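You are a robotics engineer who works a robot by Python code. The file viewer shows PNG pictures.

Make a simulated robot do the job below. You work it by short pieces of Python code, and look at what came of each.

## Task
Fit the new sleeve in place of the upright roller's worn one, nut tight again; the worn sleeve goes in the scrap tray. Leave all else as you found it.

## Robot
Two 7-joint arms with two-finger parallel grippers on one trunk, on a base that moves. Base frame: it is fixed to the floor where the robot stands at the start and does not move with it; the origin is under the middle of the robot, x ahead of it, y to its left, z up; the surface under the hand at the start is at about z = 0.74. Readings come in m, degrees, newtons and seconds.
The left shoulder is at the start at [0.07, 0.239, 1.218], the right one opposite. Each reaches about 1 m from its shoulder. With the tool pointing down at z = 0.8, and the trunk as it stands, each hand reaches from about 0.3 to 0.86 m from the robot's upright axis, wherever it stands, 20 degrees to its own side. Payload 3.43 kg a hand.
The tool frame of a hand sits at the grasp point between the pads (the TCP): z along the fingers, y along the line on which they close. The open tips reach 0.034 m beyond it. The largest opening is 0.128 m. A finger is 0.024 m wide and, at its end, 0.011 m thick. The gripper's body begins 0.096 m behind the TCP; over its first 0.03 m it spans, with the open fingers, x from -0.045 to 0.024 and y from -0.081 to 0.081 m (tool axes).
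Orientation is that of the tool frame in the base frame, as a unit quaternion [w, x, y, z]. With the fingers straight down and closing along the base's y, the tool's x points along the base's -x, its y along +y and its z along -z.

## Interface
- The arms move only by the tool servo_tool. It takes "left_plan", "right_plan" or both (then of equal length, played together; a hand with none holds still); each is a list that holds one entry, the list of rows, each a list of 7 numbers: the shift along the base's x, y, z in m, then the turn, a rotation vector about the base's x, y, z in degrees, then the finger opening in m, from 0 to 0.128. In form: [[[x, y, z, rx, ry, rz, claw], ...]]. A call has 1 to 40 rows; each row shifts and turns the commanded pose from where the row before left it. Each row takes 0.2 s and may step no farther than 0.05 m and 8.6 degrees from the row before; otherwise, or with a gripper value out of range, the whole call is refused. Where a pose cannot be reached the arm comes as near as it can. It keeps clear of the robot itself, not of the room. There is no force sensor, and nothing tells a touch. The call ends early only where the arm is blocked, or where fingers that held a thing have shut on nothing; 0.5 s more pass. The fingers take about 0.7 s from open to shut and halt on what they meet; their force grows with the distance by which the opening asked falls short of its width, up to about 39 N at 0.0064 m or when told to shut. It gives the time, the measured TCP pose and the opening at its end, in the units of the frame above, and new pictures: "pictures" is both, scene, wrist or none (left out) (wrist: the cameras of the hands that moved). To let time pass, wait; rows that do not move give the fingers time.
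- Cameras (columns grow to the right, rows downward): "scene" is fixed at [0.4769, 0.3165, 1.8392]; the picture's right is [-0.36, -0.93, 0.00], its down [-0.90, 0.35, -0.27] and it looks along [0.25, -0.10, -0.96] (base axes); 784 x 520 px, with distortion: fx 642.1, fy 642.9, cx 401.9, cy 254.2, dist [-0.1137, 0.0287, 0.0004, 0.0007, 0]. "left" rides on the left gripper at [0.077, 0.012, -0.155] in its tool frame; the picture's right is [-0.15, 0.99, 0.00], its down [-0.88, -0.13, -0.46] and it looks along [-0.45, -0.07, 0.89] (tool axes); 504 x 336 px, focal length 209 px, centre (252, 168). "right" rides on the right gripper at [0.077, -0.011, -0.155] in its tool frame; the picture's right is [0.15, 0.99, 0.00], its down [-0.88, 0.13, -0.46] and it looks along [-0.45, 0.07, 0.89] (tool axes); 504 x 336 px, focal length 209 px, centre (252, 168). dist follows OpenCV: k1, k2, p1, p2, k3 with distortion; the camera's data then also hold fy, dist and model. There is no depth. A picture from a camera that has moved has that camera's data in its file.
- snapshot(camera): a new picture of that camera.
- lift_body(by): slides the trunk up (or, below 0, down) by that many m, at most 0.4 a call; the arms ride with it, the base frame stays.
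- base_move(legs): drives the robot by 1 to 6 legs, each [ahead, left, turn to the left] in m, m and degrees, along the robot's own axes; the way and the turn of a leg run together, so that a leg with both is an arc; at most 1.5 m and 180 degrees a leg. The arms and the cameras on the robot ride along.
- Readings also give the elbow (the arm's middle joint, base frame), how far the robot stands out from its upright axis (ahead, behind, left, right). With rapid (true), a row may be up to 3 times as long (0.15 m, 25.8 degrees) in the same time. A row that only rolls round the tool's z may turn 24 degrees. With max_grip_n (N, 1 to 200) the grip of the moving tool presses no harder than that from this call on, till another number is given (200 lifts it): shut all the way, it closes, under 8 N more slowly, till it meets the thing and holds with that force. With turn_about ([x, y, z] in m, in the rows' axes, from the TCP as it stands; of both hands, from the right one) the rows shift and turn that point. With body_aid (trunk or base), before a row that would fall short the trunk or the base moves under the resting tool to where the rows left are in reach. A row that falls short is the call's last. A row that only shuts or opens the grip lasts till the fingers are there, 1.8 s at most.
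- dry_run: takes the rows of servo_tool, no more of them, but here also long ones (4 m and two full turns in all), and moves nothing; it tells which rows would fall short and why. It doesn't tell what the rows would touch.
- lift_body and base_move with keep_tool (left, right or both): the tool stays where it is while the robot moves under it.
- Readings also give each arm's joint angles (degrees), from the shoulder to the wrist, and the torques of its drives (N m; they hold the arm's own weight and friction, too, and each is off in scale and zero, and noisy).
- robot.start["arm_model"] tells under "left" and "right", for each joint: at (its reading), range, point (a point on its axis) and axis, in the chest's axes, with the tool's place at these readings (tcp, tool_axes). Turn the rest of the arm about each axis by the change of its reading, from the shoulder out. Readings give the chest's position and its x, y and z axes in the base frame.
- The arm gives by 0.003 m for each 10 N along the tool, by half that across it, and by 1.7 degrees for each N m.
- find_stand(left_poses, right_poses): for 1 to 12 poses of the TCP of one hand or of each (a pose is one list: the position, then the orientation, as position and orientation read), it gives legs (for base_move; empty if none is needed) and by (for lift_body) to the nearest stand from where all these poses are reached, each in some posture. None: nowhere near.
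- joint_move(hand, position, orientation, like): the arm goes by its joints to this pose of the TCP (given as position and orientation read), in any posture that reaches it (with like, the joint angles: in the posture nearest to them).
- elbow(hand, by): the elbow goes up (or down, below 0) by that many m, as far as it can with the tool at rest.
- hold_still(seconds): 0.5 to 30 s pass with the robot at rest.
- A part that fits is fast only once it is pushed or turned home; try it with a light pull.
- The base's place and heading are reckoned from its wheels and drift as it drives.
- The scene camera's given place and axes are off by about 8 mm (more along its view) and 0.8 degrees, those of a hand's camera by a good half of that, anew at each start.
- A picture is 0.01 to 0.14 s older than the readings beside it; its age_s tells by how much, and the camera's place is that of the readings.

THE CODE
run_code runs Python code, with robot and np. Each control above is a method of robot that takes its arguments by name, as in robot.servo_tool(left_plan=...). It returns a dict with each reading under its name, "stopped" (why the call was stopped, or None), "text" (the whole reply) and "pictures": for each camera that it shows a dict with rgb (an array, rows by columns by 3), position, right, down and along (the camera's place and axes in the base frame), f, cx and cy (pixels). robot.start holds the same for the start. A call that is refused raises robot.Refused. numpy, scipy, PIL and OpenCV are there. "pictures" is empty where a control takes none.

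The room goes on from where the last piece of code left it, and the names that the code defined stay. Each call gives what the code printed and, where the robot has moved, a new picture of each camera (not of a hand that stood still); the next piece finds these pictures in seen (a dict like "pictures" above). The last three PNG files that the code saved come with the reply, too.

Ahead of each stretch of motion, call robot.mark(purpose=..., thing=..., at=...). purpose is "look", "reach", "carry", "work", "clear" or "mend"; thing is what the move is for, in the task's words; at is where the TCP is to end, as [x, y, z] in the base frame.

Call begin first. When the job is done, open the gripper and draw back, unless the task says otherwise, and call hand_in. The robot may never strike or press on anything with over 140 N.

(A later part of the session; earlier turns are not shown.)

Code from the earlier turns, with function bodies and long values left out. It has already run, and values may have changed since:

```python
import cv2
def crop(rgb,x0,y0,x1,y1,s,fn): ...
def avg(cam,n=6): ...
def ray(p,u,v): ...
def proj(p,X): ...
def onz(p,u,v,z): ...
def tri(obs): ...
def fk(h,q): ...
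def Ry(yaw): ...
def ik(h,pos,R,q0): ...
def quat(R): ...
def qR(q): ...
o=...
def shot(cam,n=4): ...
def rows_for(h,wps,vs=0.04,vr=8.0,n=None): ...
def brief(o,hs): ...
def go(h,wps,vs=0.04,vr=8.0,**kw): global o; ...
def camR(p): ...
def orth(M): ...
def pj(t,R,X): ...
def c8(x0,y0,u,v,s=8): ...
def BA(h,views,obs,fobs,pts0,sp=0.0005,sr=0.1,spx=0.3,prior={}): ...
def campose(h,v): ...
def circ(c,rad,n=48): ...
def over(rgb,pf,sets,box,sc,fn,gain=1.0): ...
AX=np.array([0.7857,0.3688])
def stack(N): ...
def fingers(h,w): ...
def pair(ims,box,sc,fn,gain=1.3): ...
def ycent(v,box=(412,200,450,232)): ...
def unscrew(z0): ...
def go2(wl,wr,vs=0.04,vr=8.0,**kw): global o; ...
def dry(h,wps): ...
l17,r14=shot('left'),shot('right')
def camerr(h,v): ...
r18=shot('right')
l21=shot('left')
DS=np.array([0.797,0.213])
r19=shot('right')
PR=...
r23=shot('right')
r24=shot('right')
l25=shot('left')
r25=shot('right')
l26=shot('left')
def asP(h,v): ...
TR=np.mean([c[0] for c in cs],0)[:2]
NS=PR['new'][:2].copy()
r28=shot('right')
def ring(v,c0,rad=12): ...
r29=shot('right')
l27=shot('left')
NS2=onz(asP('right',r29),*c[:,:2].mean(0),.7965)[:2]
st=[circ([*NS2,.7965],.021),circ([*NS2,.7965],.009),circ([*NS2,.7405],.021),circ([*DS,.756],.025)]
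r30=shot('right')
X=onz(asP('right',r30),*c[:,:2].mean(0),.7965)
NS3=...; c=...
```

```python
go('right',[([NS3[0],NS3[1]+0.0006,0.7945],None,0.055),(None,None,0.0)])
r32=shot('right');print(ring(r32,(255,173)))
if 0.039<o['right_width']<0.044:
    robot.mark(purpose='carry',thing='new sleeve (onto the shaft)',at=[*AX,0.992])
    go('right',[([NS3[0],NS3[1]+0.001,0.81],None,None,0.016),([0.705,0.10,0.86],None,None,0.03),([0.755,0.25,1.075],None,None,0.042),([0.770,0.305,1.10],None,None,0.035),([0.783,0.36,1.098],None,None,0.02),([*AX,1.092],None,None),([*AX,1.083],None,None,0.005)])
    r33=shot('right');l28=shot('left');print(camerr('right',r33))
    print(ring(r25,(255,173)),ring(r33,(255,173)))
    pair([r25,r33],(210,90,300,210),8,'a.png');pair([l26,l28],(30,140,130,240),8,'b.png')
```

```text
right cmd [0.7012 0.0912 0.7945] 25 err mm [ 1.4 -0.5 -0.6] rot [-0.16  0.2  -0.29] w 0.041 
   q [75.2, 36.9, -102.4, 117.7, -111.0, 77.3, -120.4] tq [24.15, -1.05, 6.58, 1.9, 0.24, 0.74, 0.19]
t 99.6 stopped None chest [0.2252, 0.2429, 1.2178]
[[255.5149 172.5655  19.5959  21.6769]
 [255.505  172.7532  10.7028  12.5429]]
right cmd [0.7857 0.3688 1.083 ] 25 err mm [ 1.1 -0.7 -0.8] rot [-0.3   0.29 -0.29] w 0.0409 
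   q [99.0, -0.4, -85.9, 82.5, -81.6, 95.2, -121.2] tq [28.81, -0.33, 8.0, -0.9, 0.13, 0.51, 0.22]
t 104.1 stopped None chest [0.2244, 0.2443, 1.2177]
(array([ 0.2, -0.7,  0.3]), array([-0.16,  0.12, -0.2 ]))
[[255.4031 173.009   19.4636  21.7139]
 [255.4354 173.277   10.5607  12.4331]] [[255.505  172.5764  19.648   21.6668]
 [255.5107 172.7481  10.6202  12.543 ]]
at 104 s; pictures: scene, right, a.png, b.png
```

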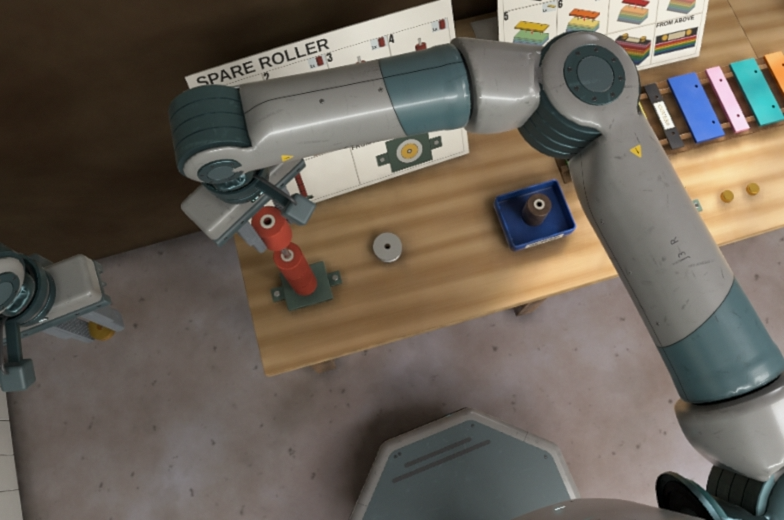

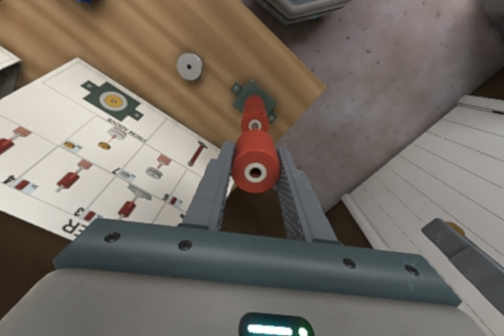

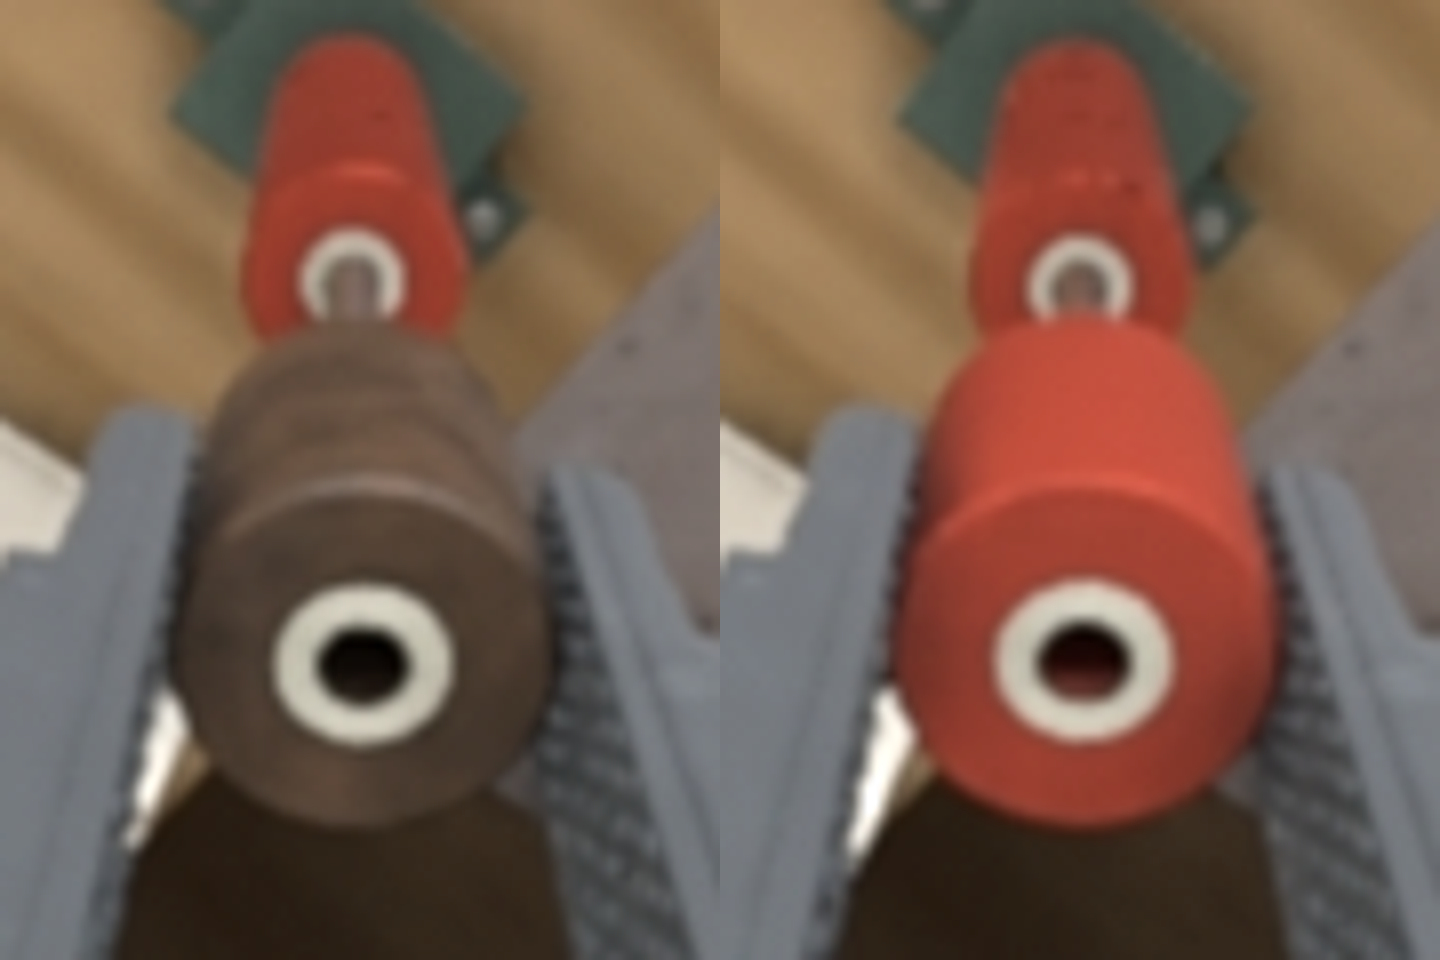

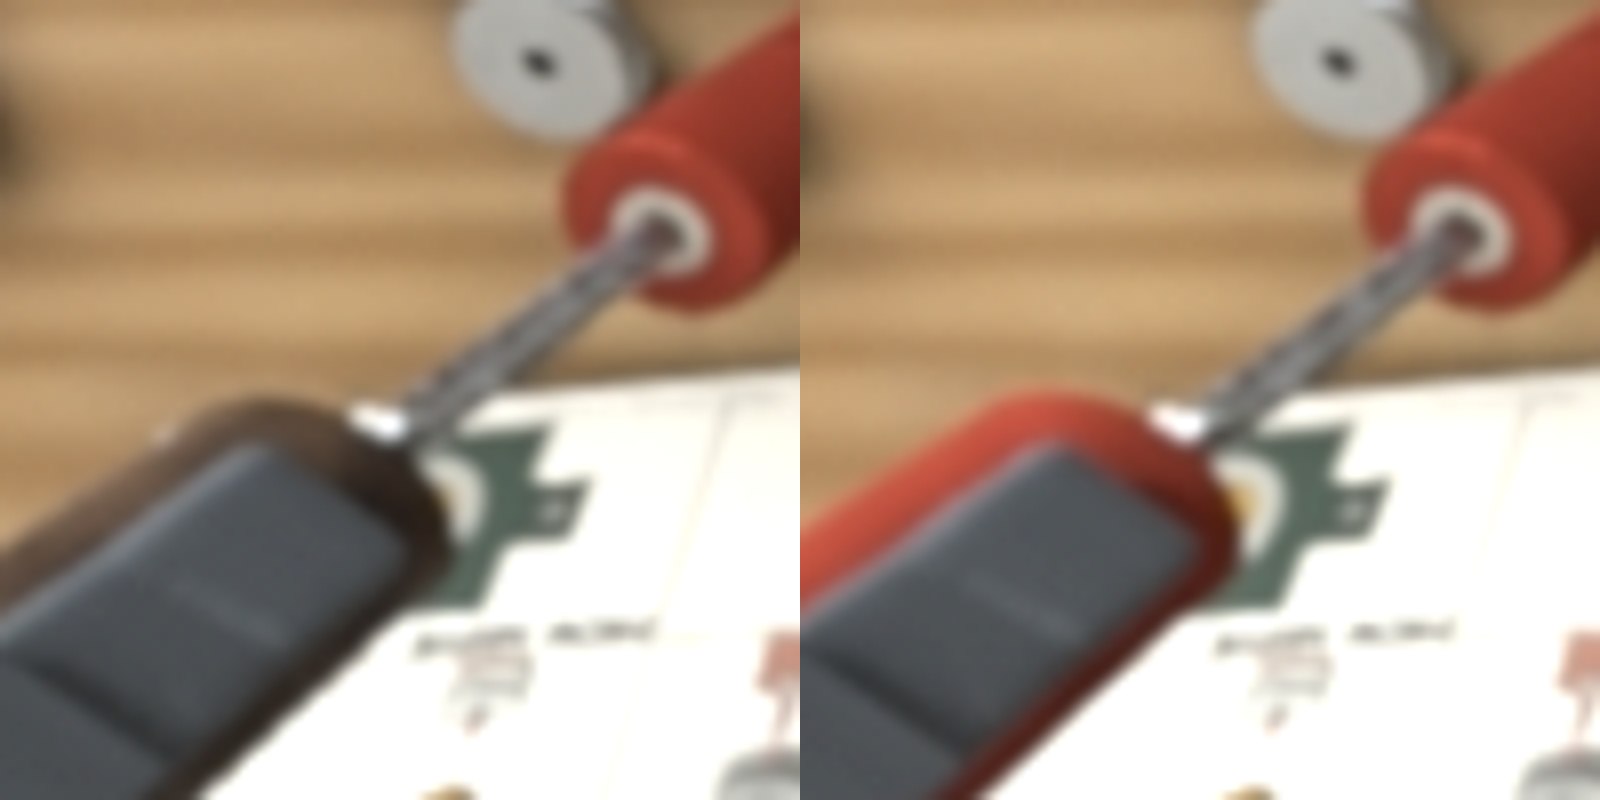

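```python
for v,uv in ((r25,c8(210,90,353,281)),(r33,c8(210,90,1081-720,286))):
    p=asP('right',v)
    a=onz(p,*uv,.938);b=onz(p,*ring(v,(255,173))[:,:2].mean(0),1.085)
    print('stack',(a[:2]-AX)*1000,'held',(b[:2]-AX)*1000)
st=[circ([*AX,.938],.009),circ([*AX,1.029],.021),circ([*AX,1.085],.021),circ([*AX,1.0],.004,16),circ([*AX,.97],.004,16)]
over(l28['rgb'],lambda X:pj(*campose('left',l28),X),st,(0,150,130,260),8,'a.png',1.1)
over(r33['rgb'],lambda X:pj(*campose('right',r33),X),st[:3],(215,100,295,200),10,'b.png',1.1)
```

```text
stack [ 0.2449 -0.5833] held [ 0.1993 -0.1574]
stack [0.204 1.142] held [-0.2137 -0.3485]
at 104 s; pictures: a.png, b.png
```

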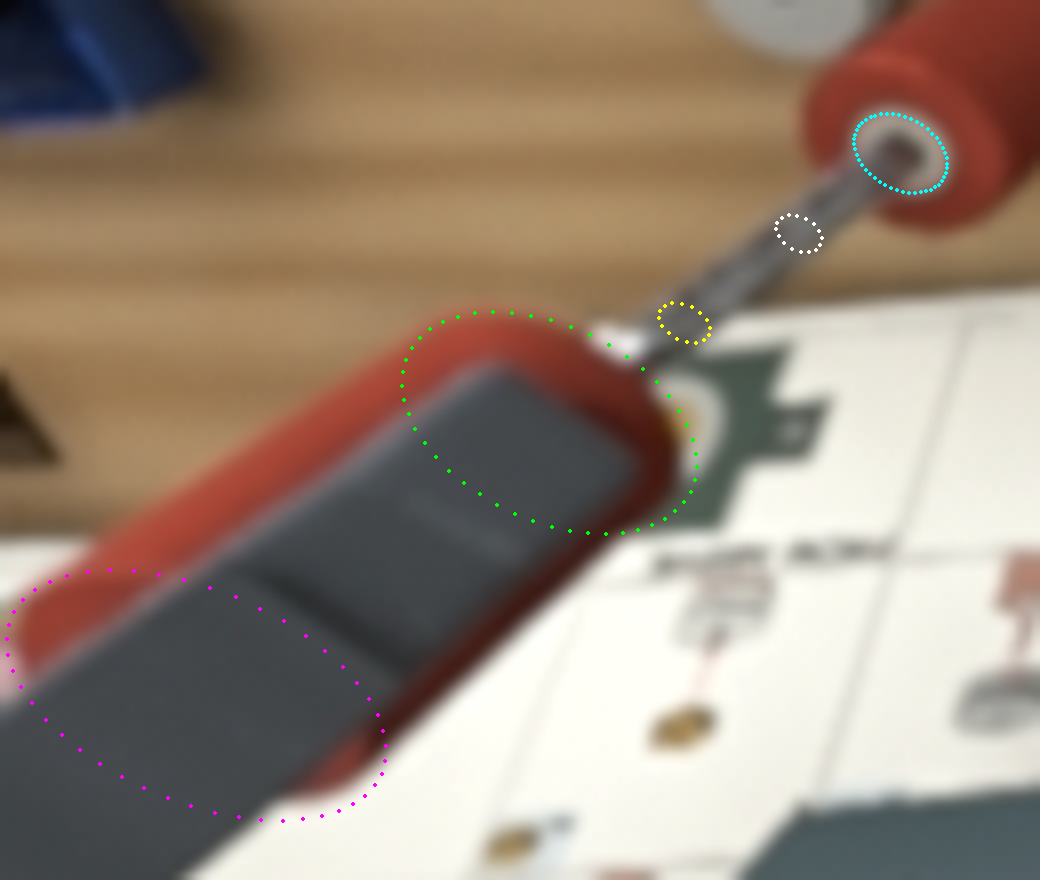

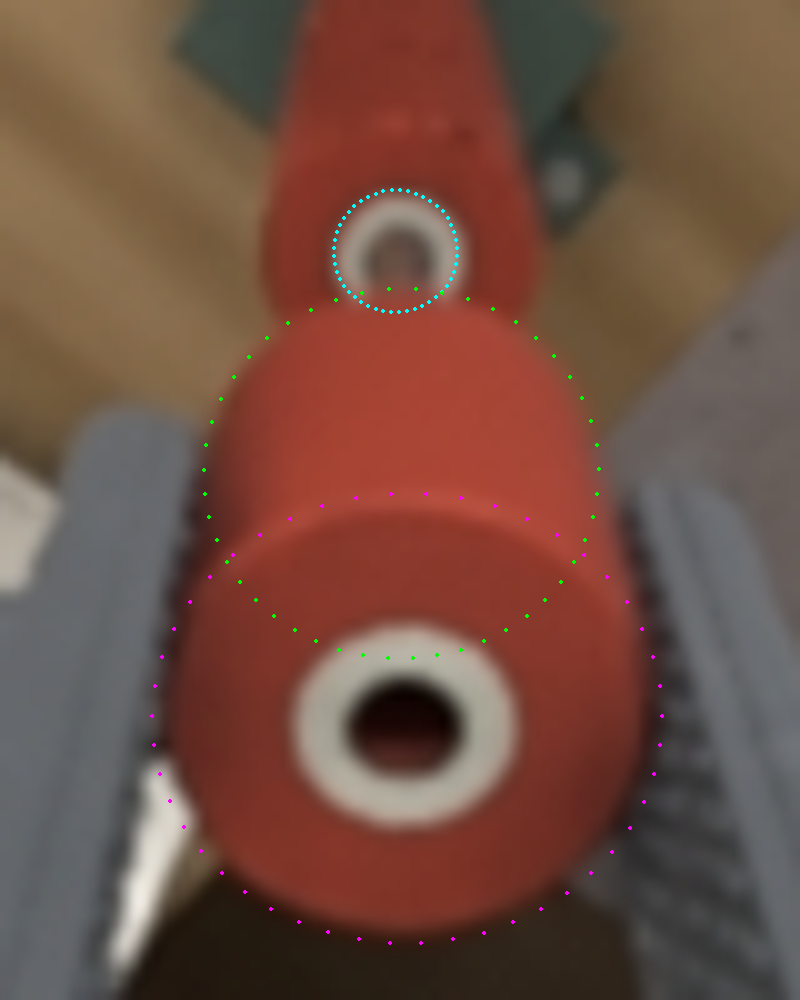

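```python
A2=AX+[0.0005,0.0009]
go('right',[([*A2,1.079],None,None),([*A2,1.067],None,None,0.003)])
ez=o['right_position'][2]-1.067
if ez<0.003 and not o['stopped']:
    A3=AX+[0.0003,0.0004]
    go('right',[([*A3,1.0],None,None,0.012),([*A3,0.9905],None,None,0.004)])
r34=shot('right');l29=shot('left');print(camerr('right',r34))
pair([r24,r34],(210,90,300,210),8,'a.png');pair([l25,l29],(40,130,140,230),8,'b.png')
```

```text
right cmd [0.7862 0.3697 1.067 ] 25 err mm [ 0.1 -1.3 -1.1] rot [-0.3   0.29 -0.29] w 0.0409 
   q [97.8, -0.4, -86.8, 83.2, -82.7, 94.2, -120.8] tq [28.39, 0.72, 7.94, -0.55, -0.12, 0.48, 0.3]
t 105.6 stopped None chest [0.2245, 0.2444, 1.2177]
right cmd [0.786  0.3692 0.9905] 25 err mm [-0.7 -0.1  0.9] rot [-0.16  0.2  -0.29] w 0.0409 
   q [92.8, -0.1, -91.7, 84.7, -87.2, 88.6, -120.1] tq [27.4, -1.22, 6.9, 0.13, 0.25, 1.11, 0.24]
t 107.7 stopped None chest [0.2246, 0.2446, 1.2177]
(array([-1. , -0.4,  2.7]), array([-0.19,  0.05, -0.23]))
at 108 s; pictures: scene, right, a.png, b.png
```

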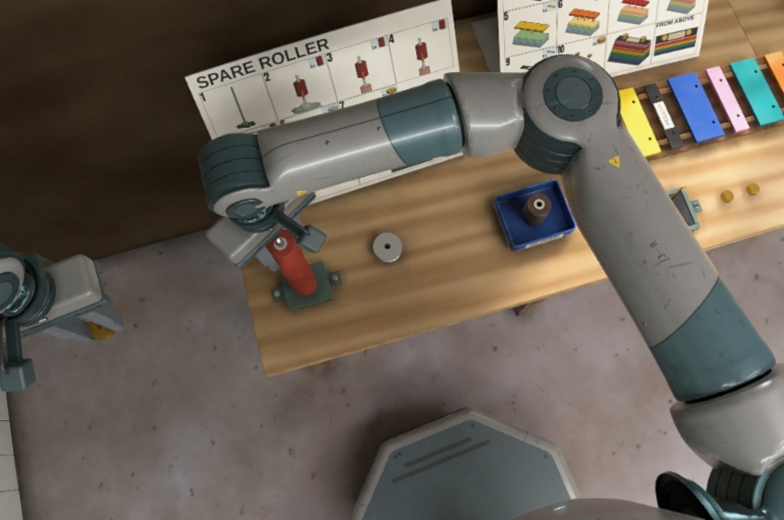

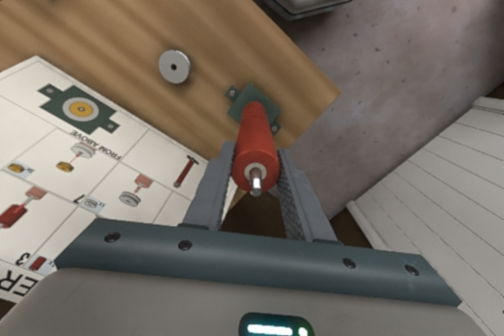

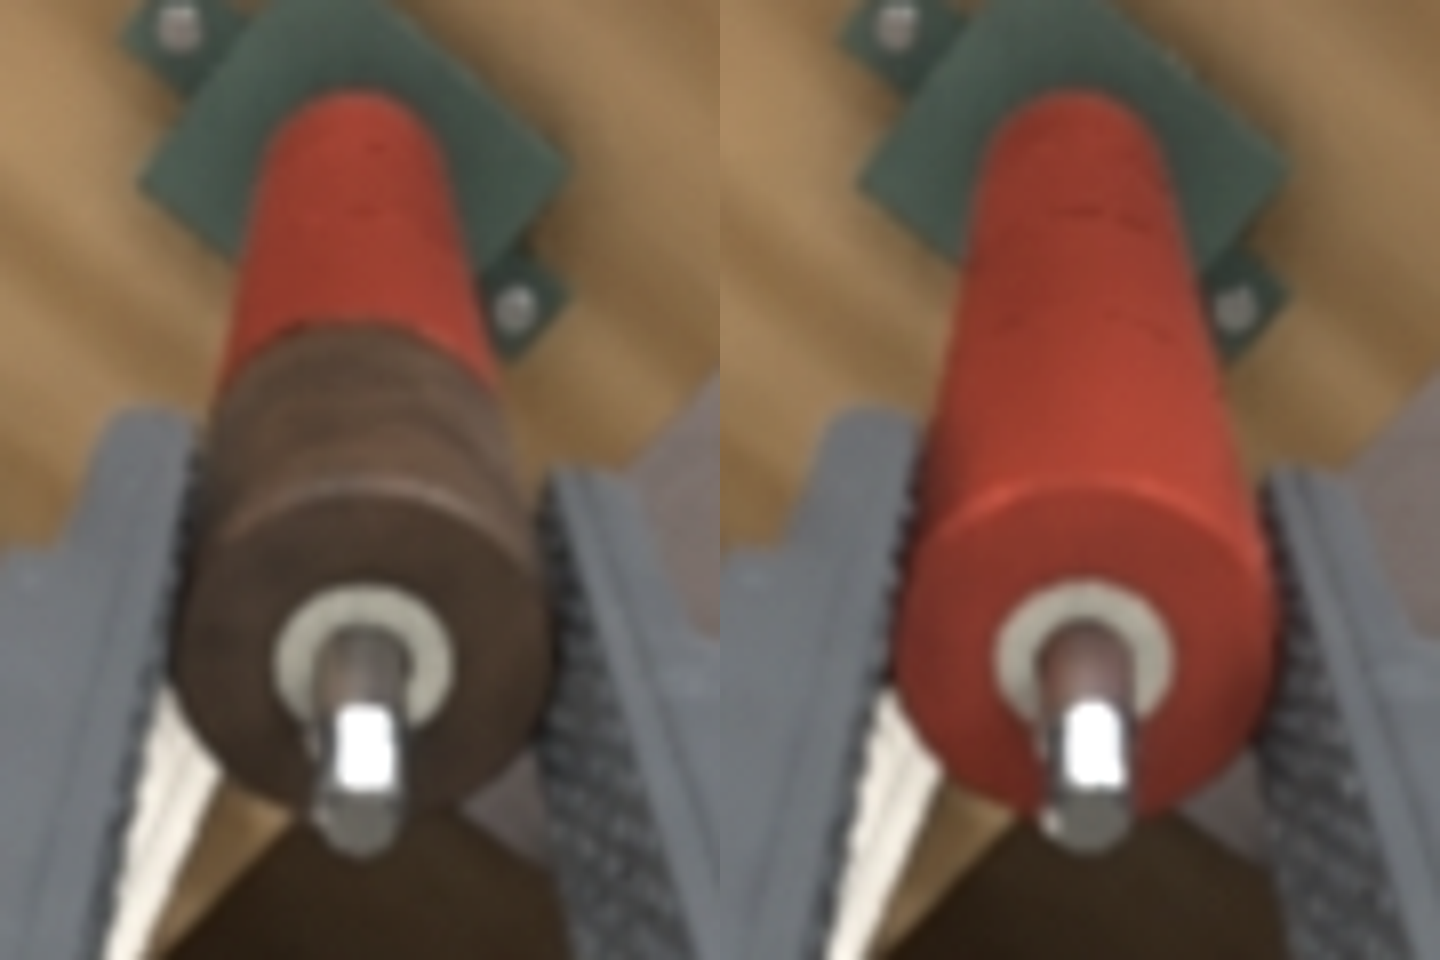

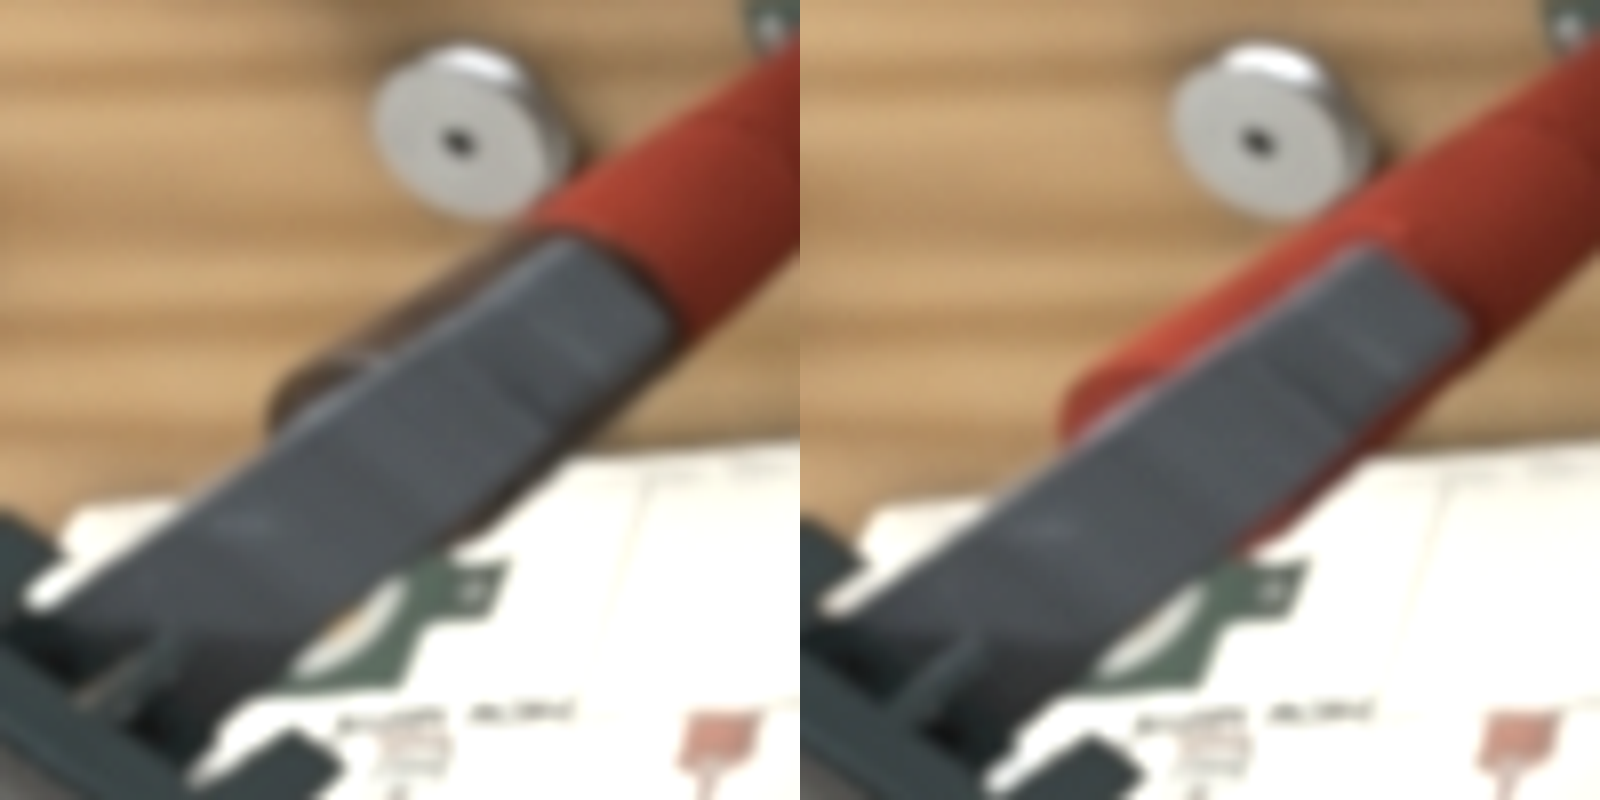

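```python
robot.mark(purpose='clear',thing='new sleeve',at=[*AX,1.07])
go('right',[([*AX,0.992],None,0.068),(None,None,None)])
robot.mark(purpose='reach',thing='disc',at=[*DS,0.776])
go('right',[([*AX,1.068],None,None,0.028),([0.787,0.345,1.08],None,None),([0.790,0.29,1.075],None,None,0.03),([0.795,0.235,1.04],None,None),([*DS,0.97],None,None),([*DS,0.85],None,None),([*DS,0.815],None,None,0.02)])
r35=shot('right');print(camerr('right',r35))
over(r35['rgb'],lambda X:pj(*campose('right',r35),X),[circ([*DS,.756],.025),circ([*DS,.756],.005,16)],(200,90,310,190),9,'a.png',1.2)
```

```text
right cmd [0.7857 0.3688 0.992 ] 25 err mm [ 0.2 -0.4 -0.7] rot [-0.19  0.31 -0.29] w 0.068 
   q [92.7, -0.1, -91.7, 84.7, -87.2, 88.7, -120.1] tq [28.28, -1.23, 7.89, -0.73, 0.18, 0.55, 0.05]
t 108.3 stopped None chest [0.2243, 0.2442, 1.2176]
right cmd [0.797 0.213 0.815] 25 err mm [-0.7  0.1 -0.4] rot [-0.19  0.31 -0.29] w 0.068 
   q [78.2, 18.3, -99.2, 94.6, -102.5, 78.4, -126.4] tq [27.69, -1.58, 8.28, 1.69, -0.04, 0.5, 0.2]
t 111.8 stopped None chest [0.2236, 0.2436, 1.2162]
(array([-0.4,  1.4, -0.3]), array([-0.13,  0.25, -0.2 ]))
at 112 s; pictures: scene, right, a.png
```

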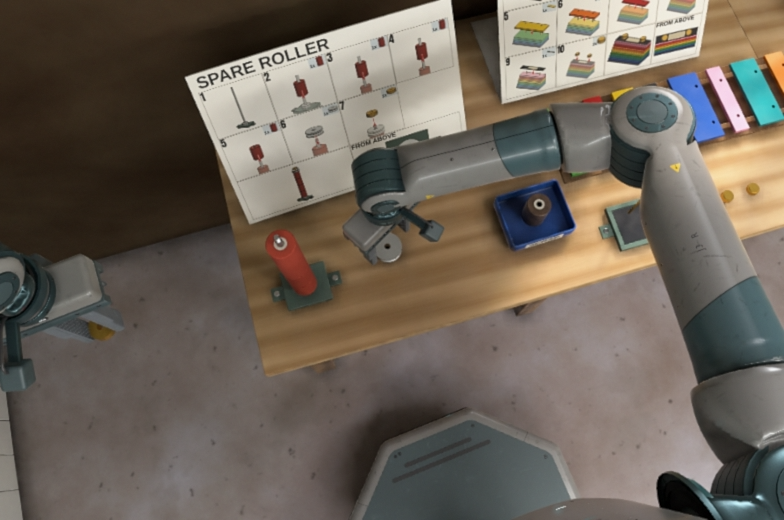

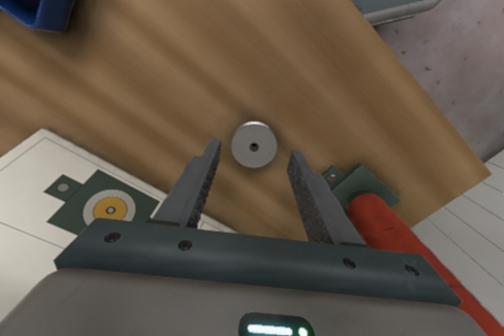

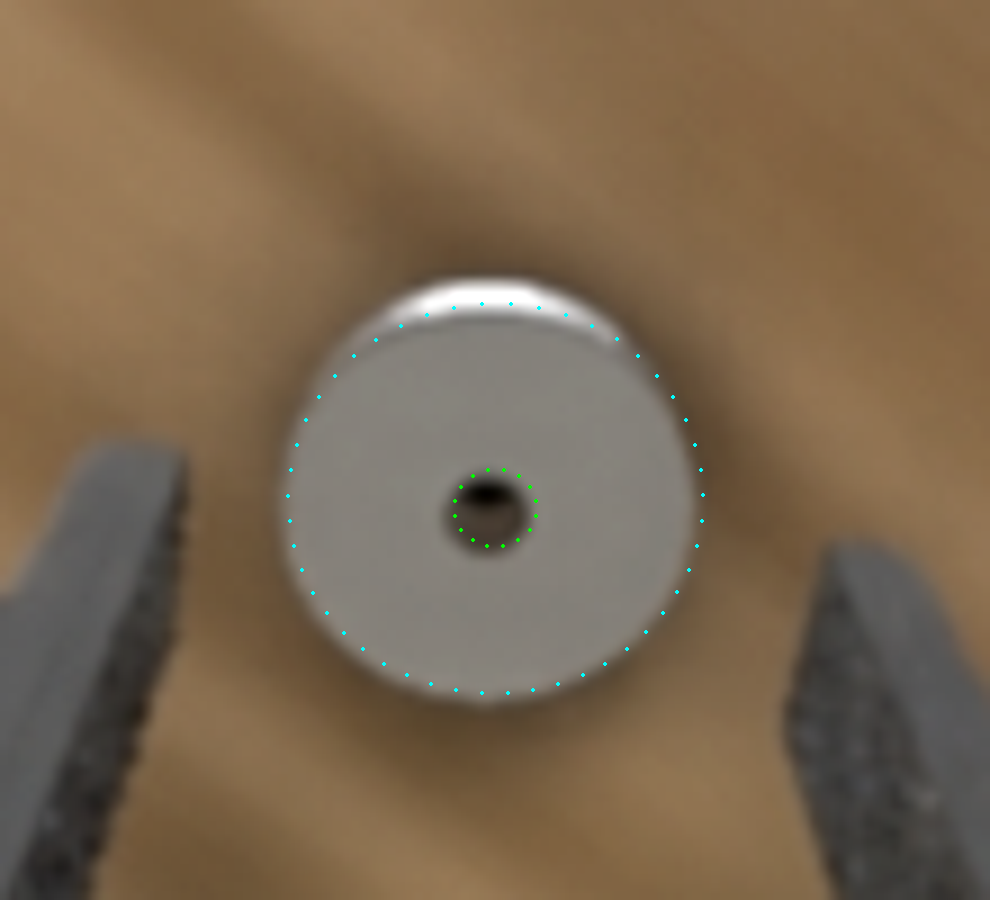

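```python
D2=DS+[0.0005,-0.0002]
go('right',[([*D2,0.785],None,0.062,0.015),([*D2,0.7762],None,None,0.005),(None,None,None),(None,None,0.0)])
r36=shot('right')
if 0.047<o['right_width']<0.052:
    robot.mark(purpose='carry',thing='disc (back onto the shaft)',at=[*AX,1.029])
    go('right',[([*DS,0.795],None,None,0.02),([*DS,0.98],None,None),([0.795,0.235,1.05],None,None),([0.790,0.29,1.082],None,None),([0.787,0.345,1.08],None,None,0.03),([*A3,1.073],None,None,0.013),([*A3,1.064],None,None,0.005)])
r37=shot('right');l30=shot('left');print(camerr('right',r37))
pair([r19,r37],(210,90,300,200),8,'a.png')
st=[circ([*AX,.994],.021),circ([*AX,1.0283],.025),circ([*AX,1.0443],.025),circ([*AX,1.0443],.005,16),circ([*AX,.77],.021)]
over(r37['rgb'],lambda X:pj(*campose('right',r37),X),st,(210,85,300,195),9,'b.png',1.1)
over(l30['rgb'],lambda X:pj(*campose('left',l30),X),st,(20,150,130,245),9,'c.png',1.1)
```

```text
right cmd [0.7975 0.2128 0.7762] 25 err mm [-1.  -1.3 -0.8] rot [-0.25  0.06 -0.29] w 0.0488 
   q [75.2, 17.7, -100.7, 91.9, -105.3, 75.8, -127.3] tq [27.62, -2.88, 7.6, 1.35, -0.05, 0.45, 0.2]
t 114.7 stopped None chest [0.2235, 0.2435, 1.2162]
right cmd [0.786  0.3692 1.064 ] 25 err mm [ 1.8  0.2 -0.9] rot [-0.25  0.06 -0.29] w 0.0488 
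   q [97.9, -0.4, -87.4, 83.1, -82.7, 93.5, -121.0] tq [27.71, 0.24, 8.51, 0.27, -0.1, 0.63, 0.12]
t 118.2 stopped None chest [0.2246, 0.245, 1.2166]
(array([ 0.4,  0.7, -0.4]), array([-0.14, -0.  , -0.07]))
at 118 s; pictures: scene, right, a.png, b.png, c.png
```

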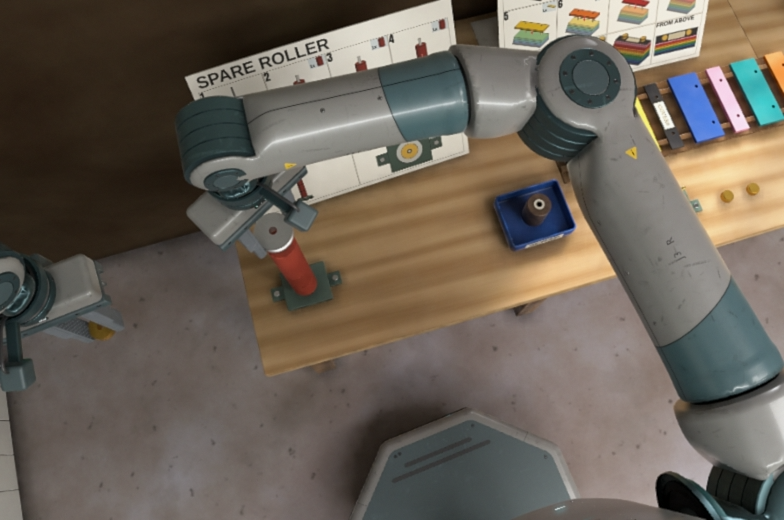

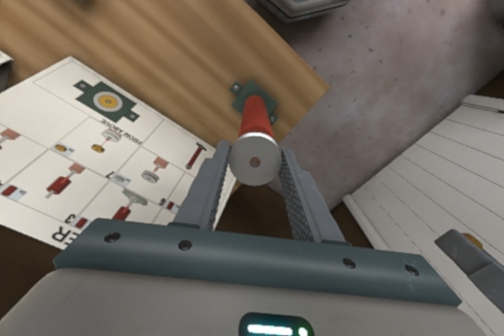

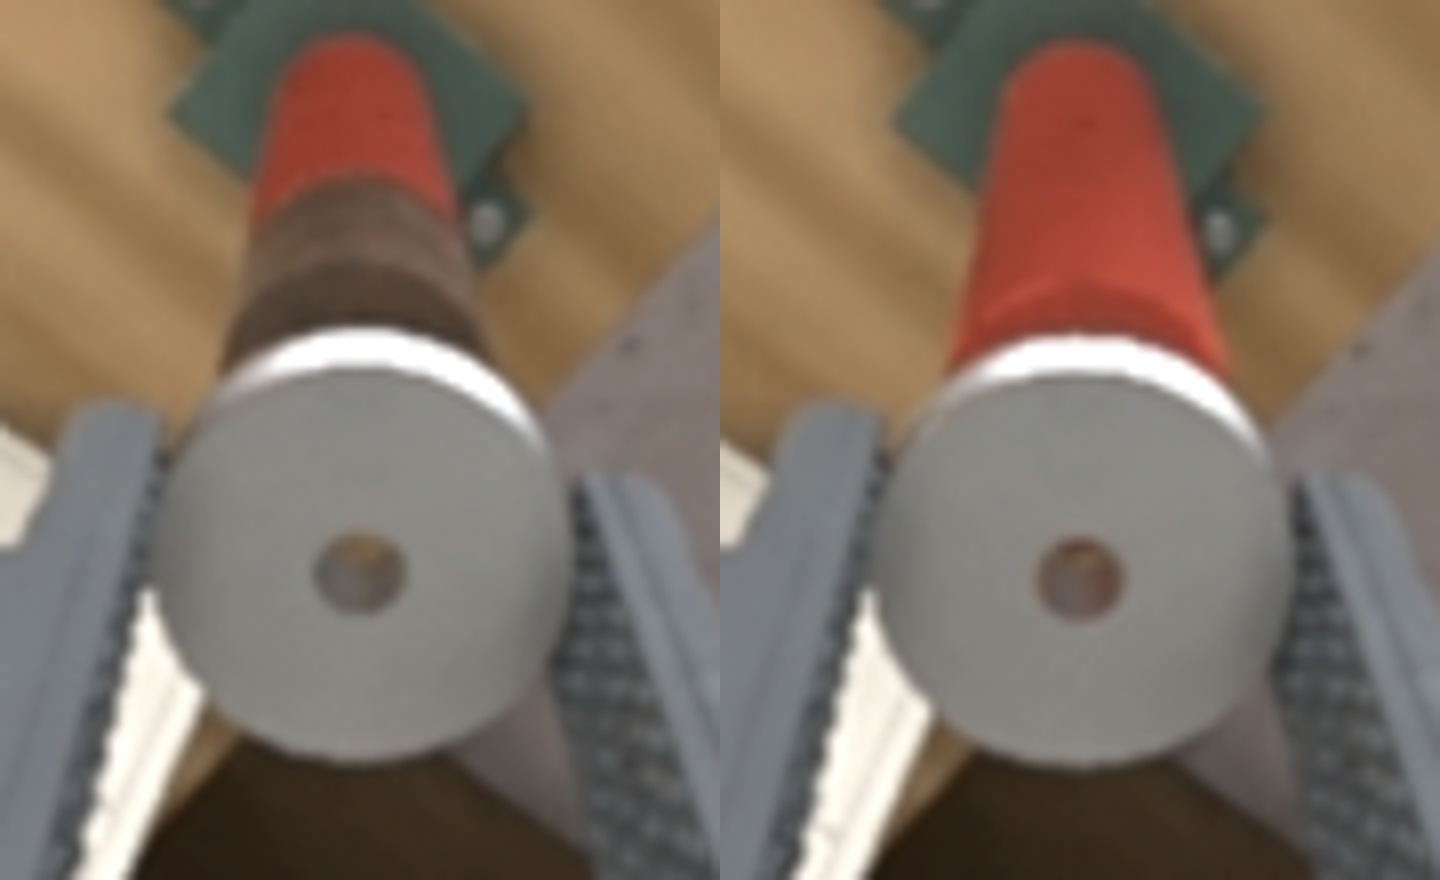

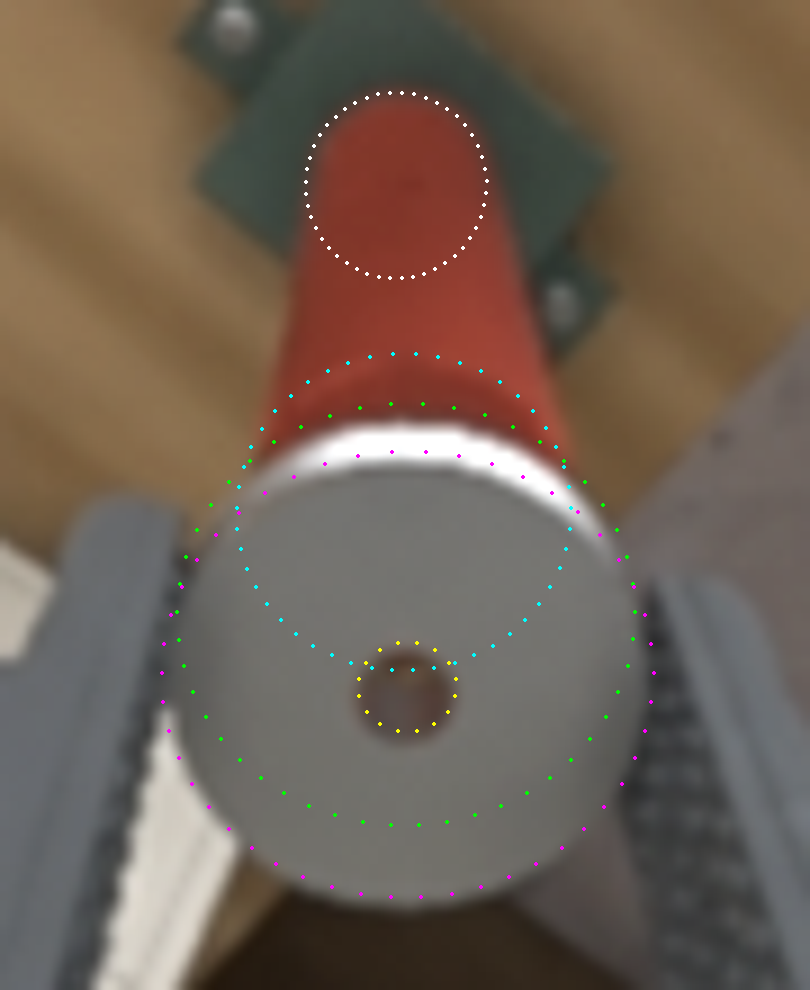

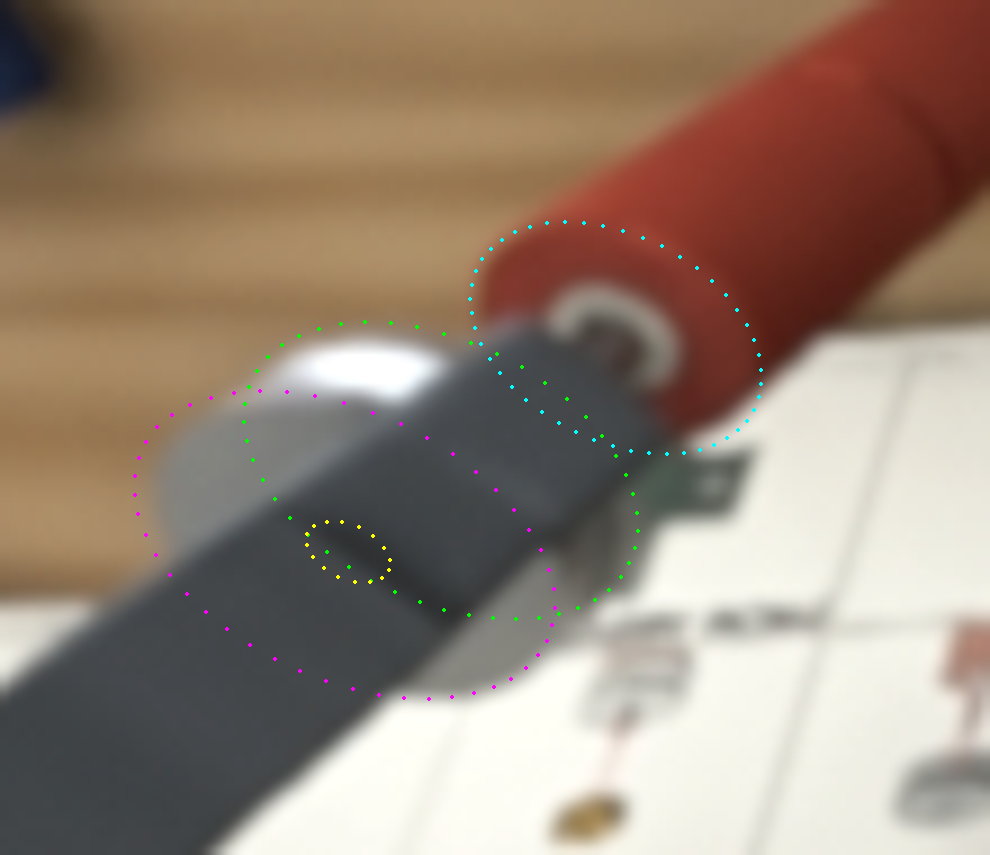

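```python
A4=A3+[-0.0011,0]
go('right',[([*A4,1.061],None,None),([*A4,1.050],None,None,0.003)])
ez=o['right_position'][2]-1.050
if ez<0.003 and not o['stopped']:
    go('right',[([*A4,1.034],None,None,0.008),([*A4,1.028],None,None,0.003)])
r38=shot('right');l31=shot('left');print(camerr('right',r38))
pair([r18,r38],(210,100,300,200),8,'a.png');pair([l21,l31],(40,130,140,230),8,'b.png')
```

```text
right cmd [0.7849 0.3692 1.05  ] 25 err mm [ 0.3 -0.3 -0.8] rot [-0.27  0.17 -0.29] w 0.0488 
   q [96.9, -0.3, -88.1, 83.7, -83.6, 92.7, -120.7] tq [29.25, -0.52, 7.93, -0.65, -0.18, 0.55, 0.07]
t 119.6 stopped None chest [0.2246, 0.2451, 1.2166]
right cmd [0.7849 0.3692 1.028 ] 25 err mm [-0.1 -1.2  0.8] rot [-0.14  0.09 -0.29] w 0.0488 
   q [95.3, -0.2, -89.2, 84.3, -85.0, 91.3, -120.3] tq [25.42, -2.15, 6.09, -0.97, -0.06, 0.56, 0.0]
t 120.8 stopped None chest [0.2241, 0.245, 1.2167]
(array([-0.5,  0.7,  2.7]), array([-0.04,  0.06, -0.16]))
at 121 s; pictures: scene, right, a.png, b.png
```

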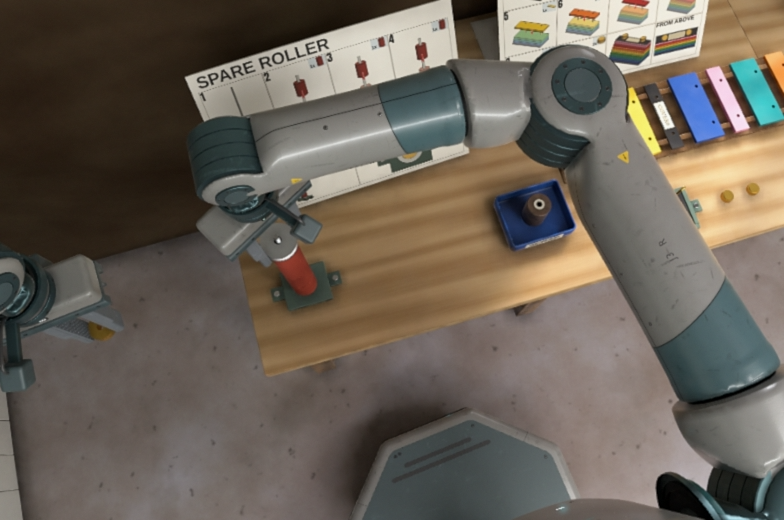

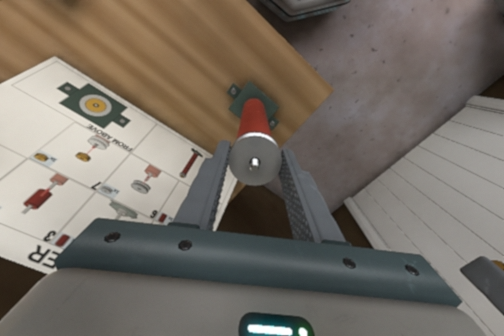

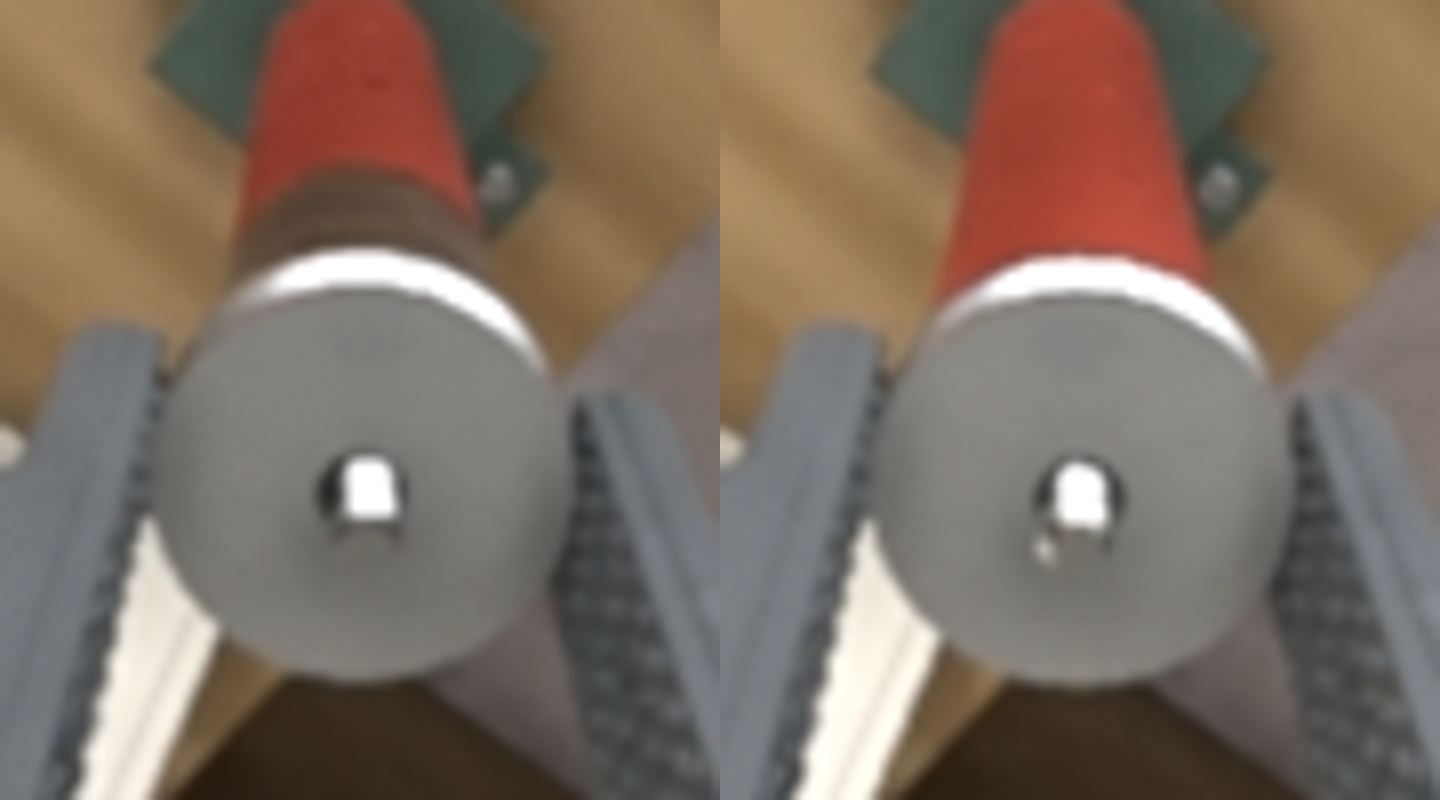

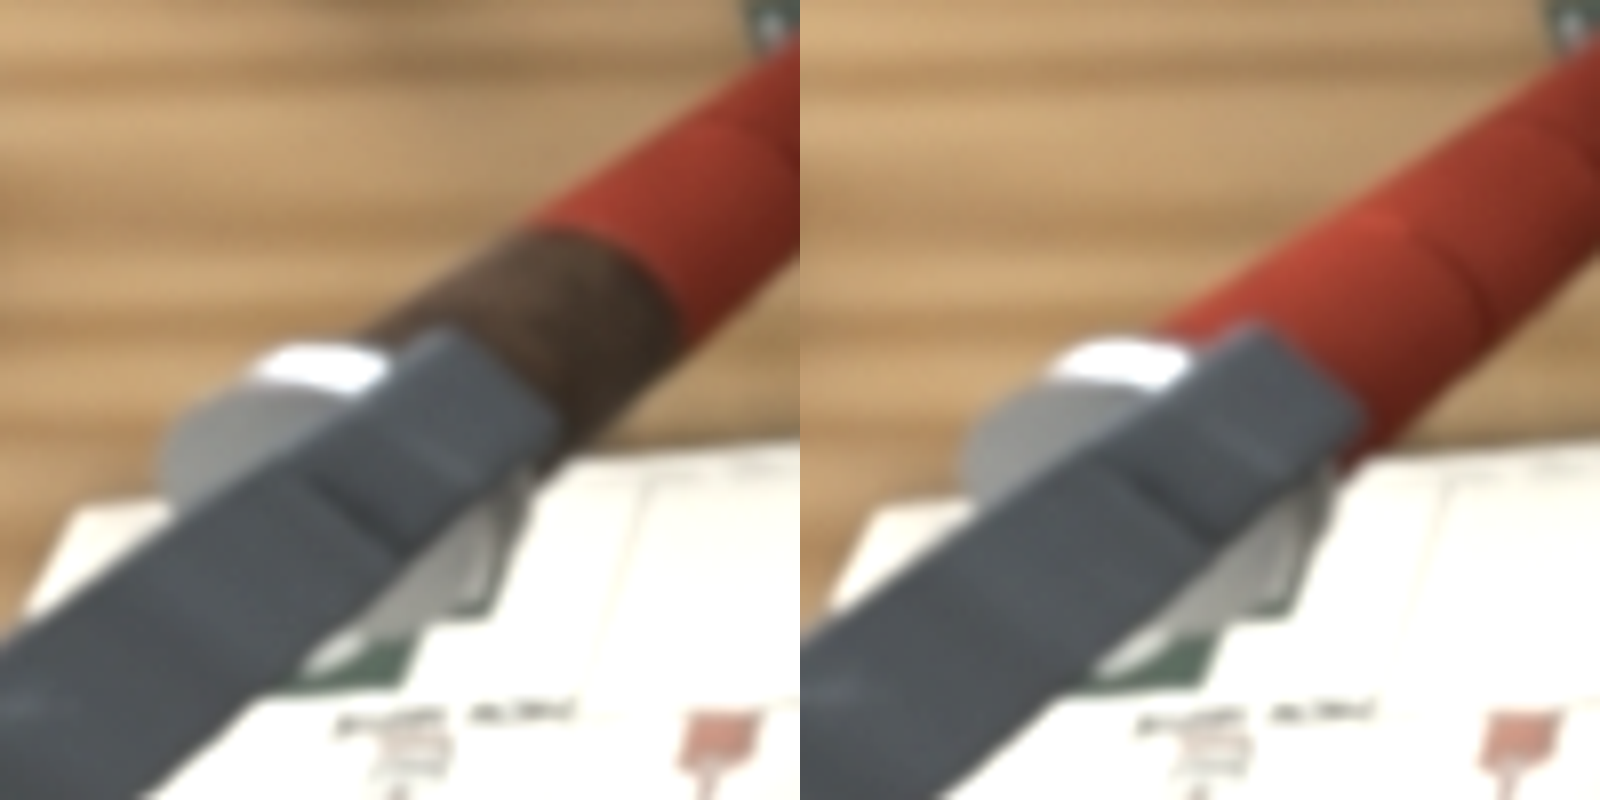

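```python
for pos,yaw in (([.745,.115,1.07],0),([.735,.115,1.04],0),([.72,.115,1.03],0),([.70,.125,1.02],-5),([.68,.13,1.02],-10),([.72,.115,1.02],5)):
    v={'cmd':(np.array(pos),yaw)}
    print(pos,yaw,pj(*campose('right',v),[[*AX,z] for z in (1.0,1.022,1.05)]).round(0).tolist())
RP=[.72,.112,1.035]
dry('right',[([*AX,1.07],25),([.775,.30,1.075],18),(RP,0)])
```

```text
[0.745, 0.115, 1.07] 0 [[443.0, 200.0], [458.0, 211.0], [481.0, 228.0]]
[0.735, 0.115, 1.04] 0 [[459.0, 222.0], [477.0, 236.0], [504.0, 257.0]]
[0.72, 0.115, 1.03] 0 [[459.0, 238.0], [477.0, 253.0], [505.0, 276.0]]
[0.7, 0.125, 1.02] -5 [[465.0, 243.0], [484.0, 259.0], [514.0, 285.0]]
[0.68, 0.13, 1.02] -10 [[468.0, 242.0], [488.0, 259.0], [518.0, 284.0]]
[0.72, 0.115, 1.02] 5 [[450.0, 257.0], [467.0, 274.0], [494.0, 300.0]]
right every row is in reach
at 121 s; pictures: scene
```

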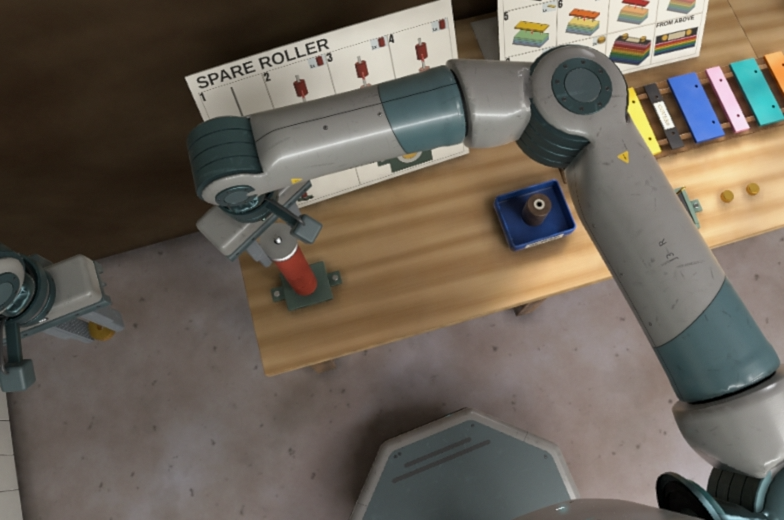

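```python
RP=[.745,.110,1.06]
robot.mark(purpose='clear',thing='disc',at=RP)
go('right',[([*A4,1.0295],None,0.07),(None,None,None),([*A4,1.072],None,None,0.022),([.780,.335,1.078],21,None)])
robot.mark(purpose='carry',thing='nut (back onto the shaft)',at=[*AX,1.052])
go2([(None,None,None),([*AX,1.085],90,None)],[(RP,0,None,0.033)])
l32=shot('left');r39=shot('right');print(camerr('left',l32),camerr('left',l17),camerr('right',r39))
pair([l17,l32],(215,90,295,190),9,'a.png')
st=[circ([*AX,1.010],.025),circ([*AX,1.022],.003,16),circ([*AX,1.06],.0157),circ([*AX,1.048],.0157)]
over(r39['rgb'],lambda X:pj(*campose('right',r39),X),st,(410,170,504,275),9,'b.png',1.3)
over(l32['rgb'],lambda X:pj(*campose('left',l32),X),st,(215,100,295,190),10,'c.png',1.3)
```

```text
right cmd [0.78  0.335 1.078] 21 err mm [ 0.6 -1.3  0.4] rot [-0.23 -0.04 -0.13] w 0.0704 
   q [98.8, 4.3, -86.4, 88.6, -81.4, 94.5, -116.1] tq [28.39, -0.76, 7.96, -1.18, 0.01, 0.61, 0.22]
t 122.4 stopped None chest [0.2249, 0.2441, 1.2177]
left cmd [0.7857 0.3688 1.085 ] 90 err mm [ 0.8  2.3 -2.1] rot [-0.24 -0.08 -0.16] w 0.029 
   q [109.6, 32.3, -100.5, 106.9, 105.6, -85.2, 162.4] tq [25.6, -1.64, 10.01, -2.29, 0.02, 0.02, -0.09]
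right cmd [0.745 0.11  1.06 ] 0 err mm [ 0.9 -3.9 -1.7] rot [-0.23  0.11  0.  ] w 0.0704 
   q [98.8, 35.0, -88.5, 115.3, -81.0, 93.0, -99.6] tq [24.82, -3.0, 7.37, -1.08, -0.09, 0.48, 0.15]
t 125.8 stopped None chest [0.2249, 0.243, 1.217]
(array([0. , 0.7, 0.2]), array([-0.26, -0.01, -0.07])) (array([-0.4, -1.8,  0.3]), array([ 0.07,  0.28, -0.33])) (array([ 1.5, -1.9, -0.3]), array([-0.23, -0.1 ,  0.19]))
at 126 s; pictures: scene, right, left, a.png, b.png, c.png
```

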